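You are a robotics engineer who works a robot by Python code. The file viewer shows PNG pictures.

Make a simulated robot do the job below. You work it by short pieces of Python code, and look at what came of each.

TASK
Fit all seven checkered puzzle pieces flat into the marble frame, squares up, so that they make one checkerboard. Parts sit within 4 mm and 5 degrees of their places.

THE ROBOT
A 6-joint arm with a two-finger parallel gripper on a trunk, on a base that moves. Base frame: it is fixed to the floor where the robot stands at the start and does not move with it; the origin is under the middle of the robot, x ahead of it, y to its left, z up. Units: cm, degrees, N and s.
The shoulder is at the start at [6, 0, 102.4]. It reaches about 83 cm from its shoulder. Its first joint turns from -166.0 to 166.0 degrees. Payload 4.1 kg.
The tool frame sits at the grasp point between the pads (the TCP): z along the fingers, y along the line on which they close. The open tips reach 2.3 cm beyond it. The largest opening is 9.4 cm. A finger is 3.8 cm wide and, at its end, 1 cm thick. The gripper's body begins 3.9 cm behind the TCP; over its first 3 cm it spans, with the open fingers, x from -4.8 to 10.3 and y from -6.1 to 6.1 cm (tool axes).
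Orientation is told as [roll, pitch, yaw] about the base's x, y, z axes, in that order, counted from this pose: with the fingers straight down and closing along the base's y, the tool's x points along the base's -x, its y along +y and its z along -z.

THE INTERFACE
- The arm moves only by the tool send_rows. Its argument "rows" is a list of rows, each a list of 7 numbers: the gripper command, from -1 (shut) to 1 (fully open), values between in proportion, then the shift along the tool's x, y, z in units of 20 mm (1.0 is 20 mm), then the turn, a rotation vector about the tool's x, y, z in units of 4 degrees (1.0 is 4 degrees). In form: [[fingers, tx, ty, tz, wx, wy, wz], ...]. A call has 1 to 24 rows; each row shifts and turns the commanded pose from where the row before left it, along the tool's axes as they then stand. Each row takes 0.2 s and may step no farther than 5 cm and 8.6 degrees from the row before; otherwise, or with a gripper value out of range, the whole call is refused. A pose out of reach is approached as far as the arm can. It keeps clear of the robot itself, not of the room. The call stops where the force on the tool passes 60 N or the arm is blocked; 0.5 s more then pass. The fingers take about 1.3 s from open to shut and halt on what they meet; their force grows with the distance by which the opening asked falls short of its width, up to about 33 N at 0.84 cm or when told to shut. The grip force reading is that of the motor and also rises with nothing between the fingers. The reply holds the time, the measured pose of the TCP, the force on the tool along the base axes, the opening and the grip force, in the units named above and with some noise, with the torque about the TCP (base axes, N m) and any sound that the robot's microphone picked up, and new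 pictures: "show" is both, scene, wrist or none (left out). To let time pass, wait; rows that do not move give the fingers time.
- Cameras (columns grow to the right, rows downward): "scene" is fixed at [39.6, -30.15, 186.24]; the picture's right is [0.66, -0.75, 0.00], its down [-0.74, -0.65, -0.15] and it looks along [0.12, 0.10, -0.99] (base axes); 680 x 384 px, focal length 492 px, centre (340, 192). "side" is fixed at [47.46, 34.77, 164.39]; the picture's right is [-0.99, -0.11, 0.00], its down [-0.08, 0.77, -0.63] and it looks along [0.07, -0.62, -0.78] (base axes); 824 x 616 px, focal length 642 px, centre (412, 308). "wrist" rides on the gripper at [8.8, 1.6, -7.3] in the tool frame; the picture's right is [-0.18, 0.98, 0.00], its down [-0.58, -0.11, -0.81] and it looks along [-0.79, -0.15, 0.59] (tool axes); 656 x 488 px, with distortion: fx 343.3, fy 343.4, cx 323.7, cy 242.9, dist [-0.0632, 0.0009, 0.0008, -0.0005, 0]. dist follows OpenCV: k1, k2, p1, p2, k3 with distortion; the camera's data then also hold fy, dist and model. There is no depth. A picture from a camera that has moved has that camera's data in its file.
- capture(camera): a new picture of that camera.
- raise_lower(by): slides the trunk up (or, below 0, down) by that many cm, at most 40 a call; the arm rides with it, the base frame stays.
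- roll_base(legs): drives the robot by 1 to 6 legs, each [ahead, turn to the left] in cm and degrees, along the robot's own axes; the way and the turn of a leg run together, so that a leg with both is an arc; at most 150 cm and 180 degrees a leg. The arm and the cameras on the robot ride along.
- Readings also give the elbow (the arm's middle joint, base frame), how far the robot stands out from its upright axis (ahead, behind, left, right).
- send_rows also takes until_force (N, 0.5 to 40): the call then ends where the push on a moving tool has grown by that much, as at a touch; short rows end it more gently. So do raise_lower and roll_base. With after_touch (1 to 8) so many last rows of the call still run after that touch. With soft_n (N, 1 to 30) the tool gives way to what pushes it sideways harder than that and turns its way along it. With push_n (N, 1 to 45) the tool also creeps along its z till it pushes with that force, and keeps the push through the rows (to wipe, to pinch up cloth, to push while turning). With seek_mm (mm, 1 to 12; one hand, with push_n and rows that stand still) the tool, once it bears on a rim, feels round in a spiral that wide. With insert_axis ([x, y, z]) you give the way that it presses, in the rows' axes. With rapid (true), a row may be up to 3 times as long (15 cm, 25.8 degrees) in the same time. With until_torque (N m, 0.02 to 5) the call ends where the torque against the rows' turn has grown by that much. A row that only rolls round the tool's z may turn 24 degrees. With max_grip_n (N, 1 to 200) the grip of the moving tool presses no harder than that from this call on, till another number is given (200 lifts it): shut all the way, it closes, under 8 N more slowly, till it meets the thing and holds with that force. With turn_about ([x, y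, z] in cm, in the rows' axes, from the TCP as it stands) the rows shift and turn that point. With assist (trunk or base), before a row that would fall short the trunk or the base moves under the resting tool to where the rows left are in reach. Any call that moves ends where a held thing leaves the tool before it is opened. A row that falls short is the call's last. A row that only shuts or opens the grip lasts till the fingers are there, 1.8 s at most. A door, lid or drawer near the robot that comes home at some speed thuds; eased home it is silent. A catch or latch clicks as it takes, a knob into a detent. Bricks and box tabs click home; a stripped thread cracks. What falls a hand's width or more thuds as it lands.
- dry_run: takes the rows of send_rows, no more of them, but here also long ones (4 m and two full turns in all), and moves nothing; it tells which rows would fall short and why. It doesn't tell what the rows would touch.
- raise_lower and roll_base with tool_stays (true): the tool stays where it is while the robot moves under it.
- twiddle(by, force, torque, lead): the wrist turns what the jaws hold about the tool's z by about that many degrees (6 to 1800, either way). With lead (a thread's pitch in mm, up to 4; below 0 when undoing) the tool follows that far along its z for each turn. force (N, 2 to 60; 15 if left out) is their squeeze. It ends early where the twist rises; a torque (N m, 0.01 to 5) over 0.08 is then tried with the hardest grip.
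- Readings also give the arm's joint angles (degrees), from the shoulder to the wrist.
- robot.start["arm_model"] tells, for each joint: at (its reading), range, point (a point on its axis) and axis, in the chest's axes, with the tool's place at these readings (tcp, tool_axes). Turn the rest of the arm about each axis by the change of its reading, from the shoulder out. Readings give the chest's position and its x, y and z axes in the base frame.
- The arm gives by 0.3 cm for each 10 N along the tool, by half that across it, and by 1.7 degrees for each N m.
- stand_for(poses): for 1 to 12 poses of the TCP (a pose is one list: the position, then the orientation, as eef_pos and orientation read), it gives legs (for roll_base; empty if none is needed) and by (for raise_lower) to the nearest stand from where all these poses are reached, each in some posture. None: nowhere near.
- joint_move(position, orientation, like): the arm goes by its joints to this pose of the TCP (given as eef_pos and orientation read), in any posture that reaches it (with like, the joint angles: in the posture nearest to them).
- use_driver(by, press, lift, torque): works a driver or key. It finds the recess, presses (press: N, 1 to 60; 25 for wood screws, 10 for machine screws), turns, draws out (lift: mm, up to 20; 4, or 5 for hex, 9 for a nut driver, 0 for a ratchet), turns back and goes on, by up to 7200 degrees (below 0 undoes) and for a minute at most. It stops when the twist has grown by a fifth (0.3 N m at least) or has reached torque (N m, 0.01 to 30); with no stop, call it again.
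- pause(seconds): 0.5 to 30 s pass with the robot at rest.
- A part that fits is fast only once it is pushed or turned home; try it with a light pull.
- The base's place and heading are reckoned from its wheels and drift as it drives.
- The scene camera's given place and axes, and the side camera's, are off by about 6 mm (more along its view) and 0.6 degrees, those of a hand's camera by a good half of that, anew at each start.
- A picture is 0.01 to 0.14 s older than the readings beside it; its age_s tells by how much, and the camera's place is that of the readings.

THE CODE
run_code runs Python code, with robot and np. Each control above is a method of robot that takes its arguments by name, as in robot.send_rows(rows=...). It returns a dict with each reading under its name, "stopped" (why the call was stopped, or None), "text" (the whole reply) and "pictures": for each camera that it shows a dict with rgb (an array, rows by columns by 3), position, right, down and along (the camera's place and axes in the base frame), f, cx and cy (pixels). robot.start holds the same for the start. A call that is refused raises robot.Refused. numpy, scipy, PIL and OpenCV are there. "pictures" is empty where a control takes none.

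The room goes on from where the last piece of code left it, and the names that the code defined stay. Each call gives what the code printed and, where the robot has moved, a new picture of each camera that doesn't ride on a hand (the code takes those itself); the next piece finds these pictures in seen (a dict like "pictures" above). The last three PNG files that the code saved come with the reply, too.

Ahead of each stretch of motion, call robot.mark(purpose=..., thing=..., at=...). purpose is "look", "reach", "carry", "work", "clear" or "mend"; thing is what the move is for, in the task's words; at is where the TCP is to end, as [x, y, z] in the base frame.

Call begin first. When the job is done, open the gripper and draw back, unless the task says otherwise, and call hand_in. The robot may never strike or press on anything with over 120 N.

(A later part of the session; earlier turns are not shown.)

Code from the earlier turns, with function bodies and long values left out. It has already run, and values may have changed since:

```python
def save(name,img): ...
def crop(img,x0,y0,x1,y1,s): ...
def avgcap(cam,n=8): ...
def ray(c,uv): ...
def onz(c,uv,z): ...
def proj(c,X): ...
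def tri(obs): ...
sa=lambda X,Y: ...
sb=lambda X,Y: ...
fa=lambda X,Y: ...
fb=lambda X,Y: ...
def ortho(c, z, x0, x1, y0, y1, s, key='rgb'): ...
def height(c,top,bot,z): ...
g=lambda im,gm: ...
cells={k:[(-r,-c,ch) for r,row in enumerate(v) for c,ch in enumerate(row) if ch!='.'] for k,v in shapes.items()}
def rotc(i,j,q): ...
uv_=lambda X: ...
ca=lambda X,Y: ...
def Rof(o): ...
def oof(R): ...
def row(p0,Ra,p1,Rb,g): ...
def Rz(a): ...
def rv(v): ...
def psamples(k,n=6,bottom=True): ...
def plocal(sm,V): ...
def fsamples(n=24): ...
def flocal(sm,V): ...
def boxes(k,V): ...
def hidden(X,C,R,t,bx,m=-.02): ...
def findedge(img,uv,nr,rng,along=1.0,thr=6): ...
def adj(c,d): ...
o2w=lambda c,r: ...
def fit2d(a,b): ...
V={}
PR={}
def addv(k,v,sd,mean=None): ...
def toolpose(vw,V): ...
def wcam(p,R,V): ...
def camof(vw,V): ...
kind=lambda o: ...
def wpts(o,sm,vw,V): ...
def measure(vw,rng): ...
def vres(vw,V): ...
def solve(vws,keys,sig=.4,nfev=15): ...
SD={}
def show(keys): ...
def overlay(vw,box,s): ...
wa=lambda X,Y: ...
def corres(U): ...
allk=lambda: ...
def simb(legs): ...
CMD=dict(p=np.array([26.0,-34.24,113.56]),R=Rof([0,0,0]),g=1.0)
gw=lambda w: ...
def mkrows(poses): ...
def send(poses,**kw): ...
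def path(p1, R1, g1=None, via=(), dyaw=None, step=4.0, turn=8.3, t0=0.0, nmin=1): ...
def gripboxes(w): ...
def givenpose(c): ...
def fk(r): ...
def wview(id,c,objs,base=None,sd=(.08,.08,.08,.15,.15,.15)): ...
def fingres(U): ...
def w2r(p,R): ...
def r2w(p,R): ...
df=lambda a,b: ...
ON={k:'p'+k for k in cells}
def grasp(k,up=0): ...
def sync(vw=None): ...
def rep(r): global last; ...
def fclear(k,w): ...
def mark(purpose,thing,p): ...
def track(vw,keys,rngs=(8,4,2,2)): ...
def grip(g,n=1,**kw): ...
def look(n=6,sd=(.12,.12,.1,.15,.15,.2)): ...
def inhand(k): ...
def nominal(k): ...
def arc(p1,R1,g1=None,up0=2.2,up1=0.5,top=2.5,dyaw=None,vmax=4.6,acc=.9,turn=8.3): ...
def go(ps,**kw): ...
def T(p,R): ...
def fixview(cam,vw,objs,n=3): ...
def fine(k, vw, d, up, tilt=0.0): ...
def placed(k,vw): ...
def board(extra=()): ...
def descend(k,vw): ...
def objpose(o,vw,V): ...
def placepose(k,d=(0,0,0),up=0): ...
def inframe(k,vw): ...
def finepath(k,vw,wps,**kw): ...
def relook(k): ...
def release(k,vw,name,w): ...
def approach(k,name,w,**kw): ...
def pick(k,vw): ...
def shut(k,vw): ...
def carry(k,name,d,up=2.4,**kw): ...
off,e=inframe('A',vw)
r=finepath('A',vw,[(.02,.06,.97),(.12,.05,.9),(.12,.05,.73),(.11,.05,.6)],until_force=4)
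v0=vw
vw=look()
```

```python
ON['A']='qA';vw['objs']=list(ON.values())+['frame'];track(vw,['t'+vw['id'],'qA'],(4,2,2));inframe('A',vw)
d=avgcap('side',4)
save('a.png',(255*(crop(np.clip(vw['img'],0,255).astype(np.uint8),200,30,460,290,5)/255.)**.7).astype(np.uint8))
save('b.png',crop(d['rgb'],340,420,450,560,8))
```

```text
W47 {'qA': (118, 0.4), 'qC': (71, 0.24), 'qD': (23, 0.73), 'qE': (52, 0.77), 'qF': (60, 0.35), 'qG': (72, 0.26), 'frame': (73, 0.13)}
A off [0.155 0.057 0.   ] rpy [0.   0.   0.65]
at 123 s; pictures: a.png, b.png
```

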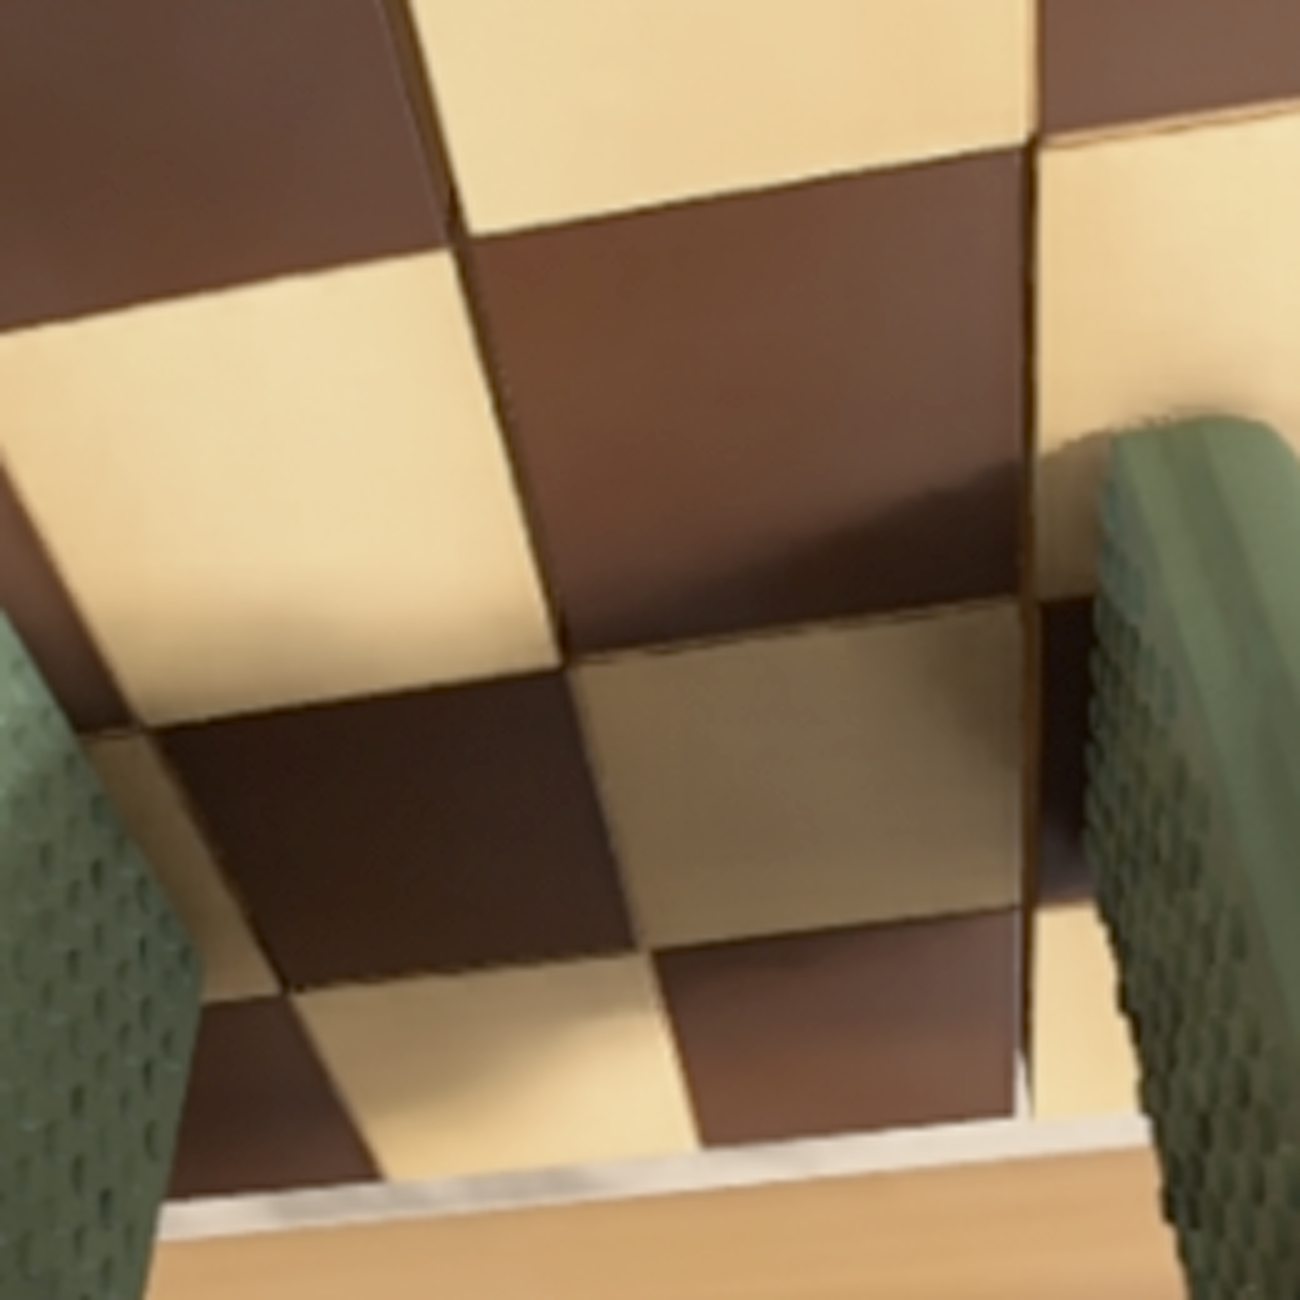

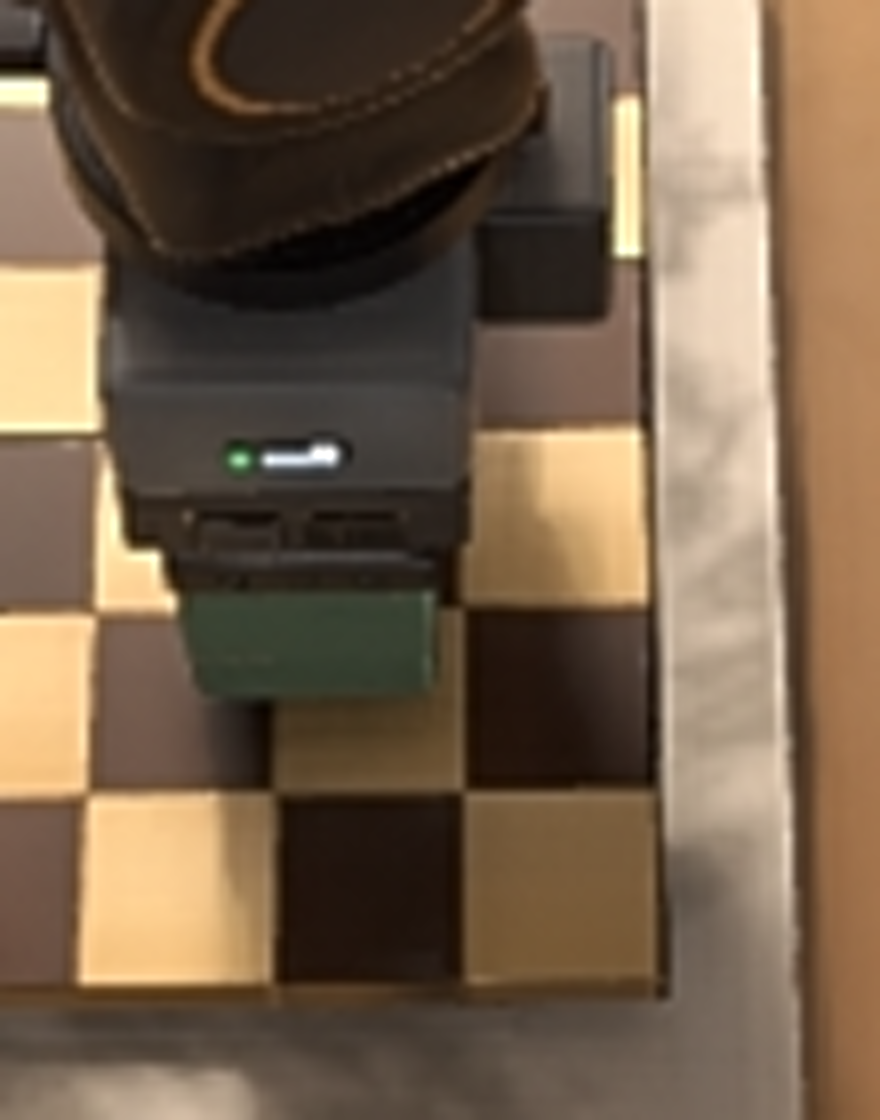

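```python
p=np.array([48,-20,102.]);R=Rz(-40)@CMD['R']
mark('clear','marble frame with the finished checkerboard',p)
go(path(p,R,1.0,via=[CMD['p']+[0,0,7],CMD['p']+[0,-2,13]],dyaw=-40,t0=.2,step=3.5))
vs=board()
# height of each piece from the two fixed cameras
z0=V['zq'].copy()
for k in cells:
    sub=[dict(v,obs=[o for o in v['obs'] if o[0]=='q'+k]) for v in vs];q0=V['q'+k].copy();pr=PR['zq'];PR['zq']=(z0,np.array([2.]))
    solve(sub,['q'+k,'zq']);print(k,'top over rim',V['zq'].round(2),'+-',SD['zq'].round(2));V['zq']=z0.copy();V['q'+k]=q0;PR['zq']=pr
im=np.clip(vs[0]['img'],0,255).astype(np.uint8);c=camof(vs[0],V);Rf,tf=objpose('frame',None,V)
for i in range(5,-1,-1):
    uv=np.round(proj(c,[tf+Rf@[(i-2.5)*3,(j-2.5)*3,1] for j in range(5,-1,-1)])).astype(int);print(' '.join('L' if im[v,u].mean()>140 else 'D' for u,v in uv))
save('a.png',crop(np.clip(vs[1]['img'],0,255).astype(np.uint8),255,395,450,580,6))
```

```text
cmd [ 48. -20. 102.] [  0.     0.   147.14] got [ 47.78 -19.97 102.08] [ -0.    -0.13 147.19]
  t: 126.2 | wrist_force: [-0.4, 0.3, -0.9] | moment: [-0.02, -0.01, 0.0] | grip_width: 9.36 | grasp_force: 0.0 | joint angles: [-1.3, 0.0, 0.0, 120.1, 0.2, 60.0, -137.6] | joints allow a turn about the tool's z of: [310.0, -30.0]
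frame moved [-0.008 -0.002  0.006]
A off [0.182 0.058 0.   ] rpy [0.   0.   0.35]
B off [0.08  0.139 0.   ] rpy [ 0.    0.   -0.18]
C off [0.129 0.073 0.   ] rpy [0.   0.   0.14]
D off [0.085 0.091 0.   ] rpy [0.   0.   0.48]
E off [ 0.132 -0.01   0.   ] rpy [0.   0.   0.07]
F off [0.077 0.054 0.   ] rpy [ 0.    0.   -0.05]
G off [ 0.13  -0.003  0.   ] rpy [0.   0.   0.29]
A top over rim [1.06] +- [0.05]
B top over rim [1.04] +- [0.04]
C top over rim [1.02] +- [0.04]
D top over rim [1.04] +- [0.05]
E top over rim [1.06] +- [0.05]
F top over rim [1.03] +- [0.05]
G top over rim [1.1] +- [0.05]
D L D L D L
L D L D L D
D L D L D L
L D L D L D
D L D L D D
L D L D L D
at 126 s; pictures: scene, side, a.png
```

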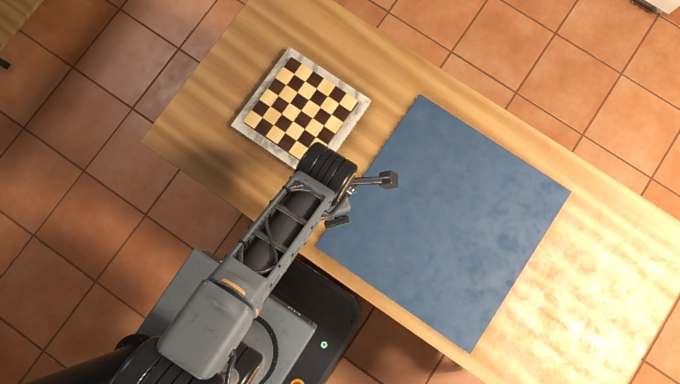

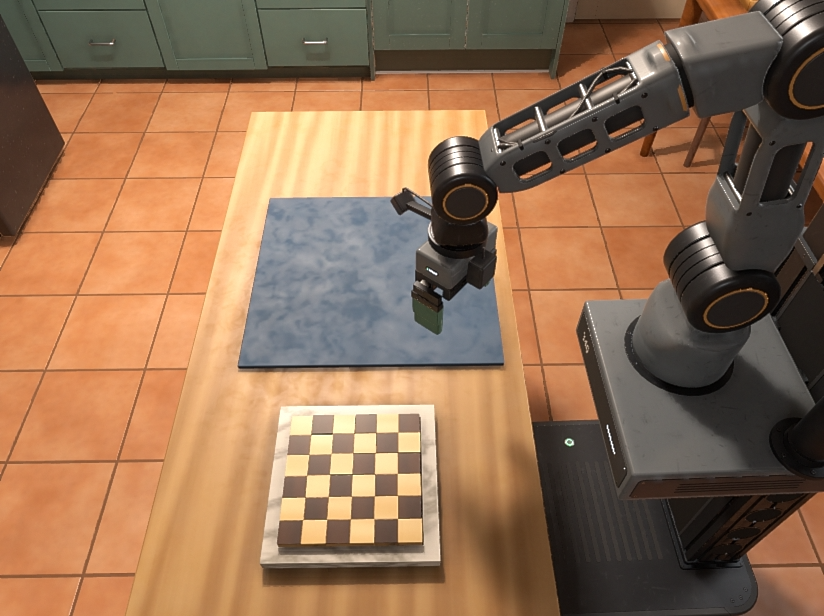

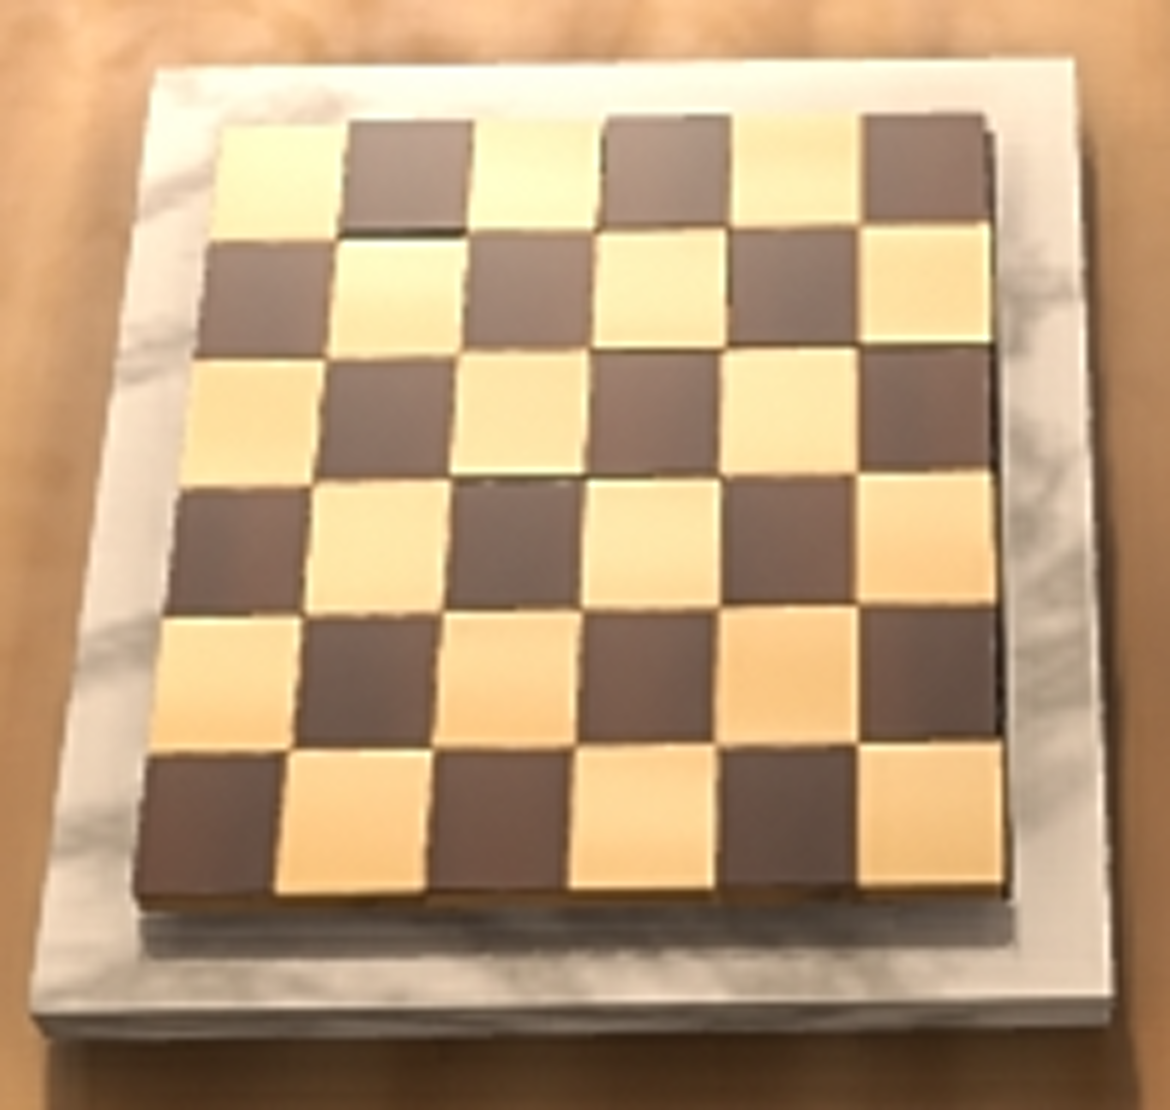

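Request:
hand_in()

```text
Handed in.
```

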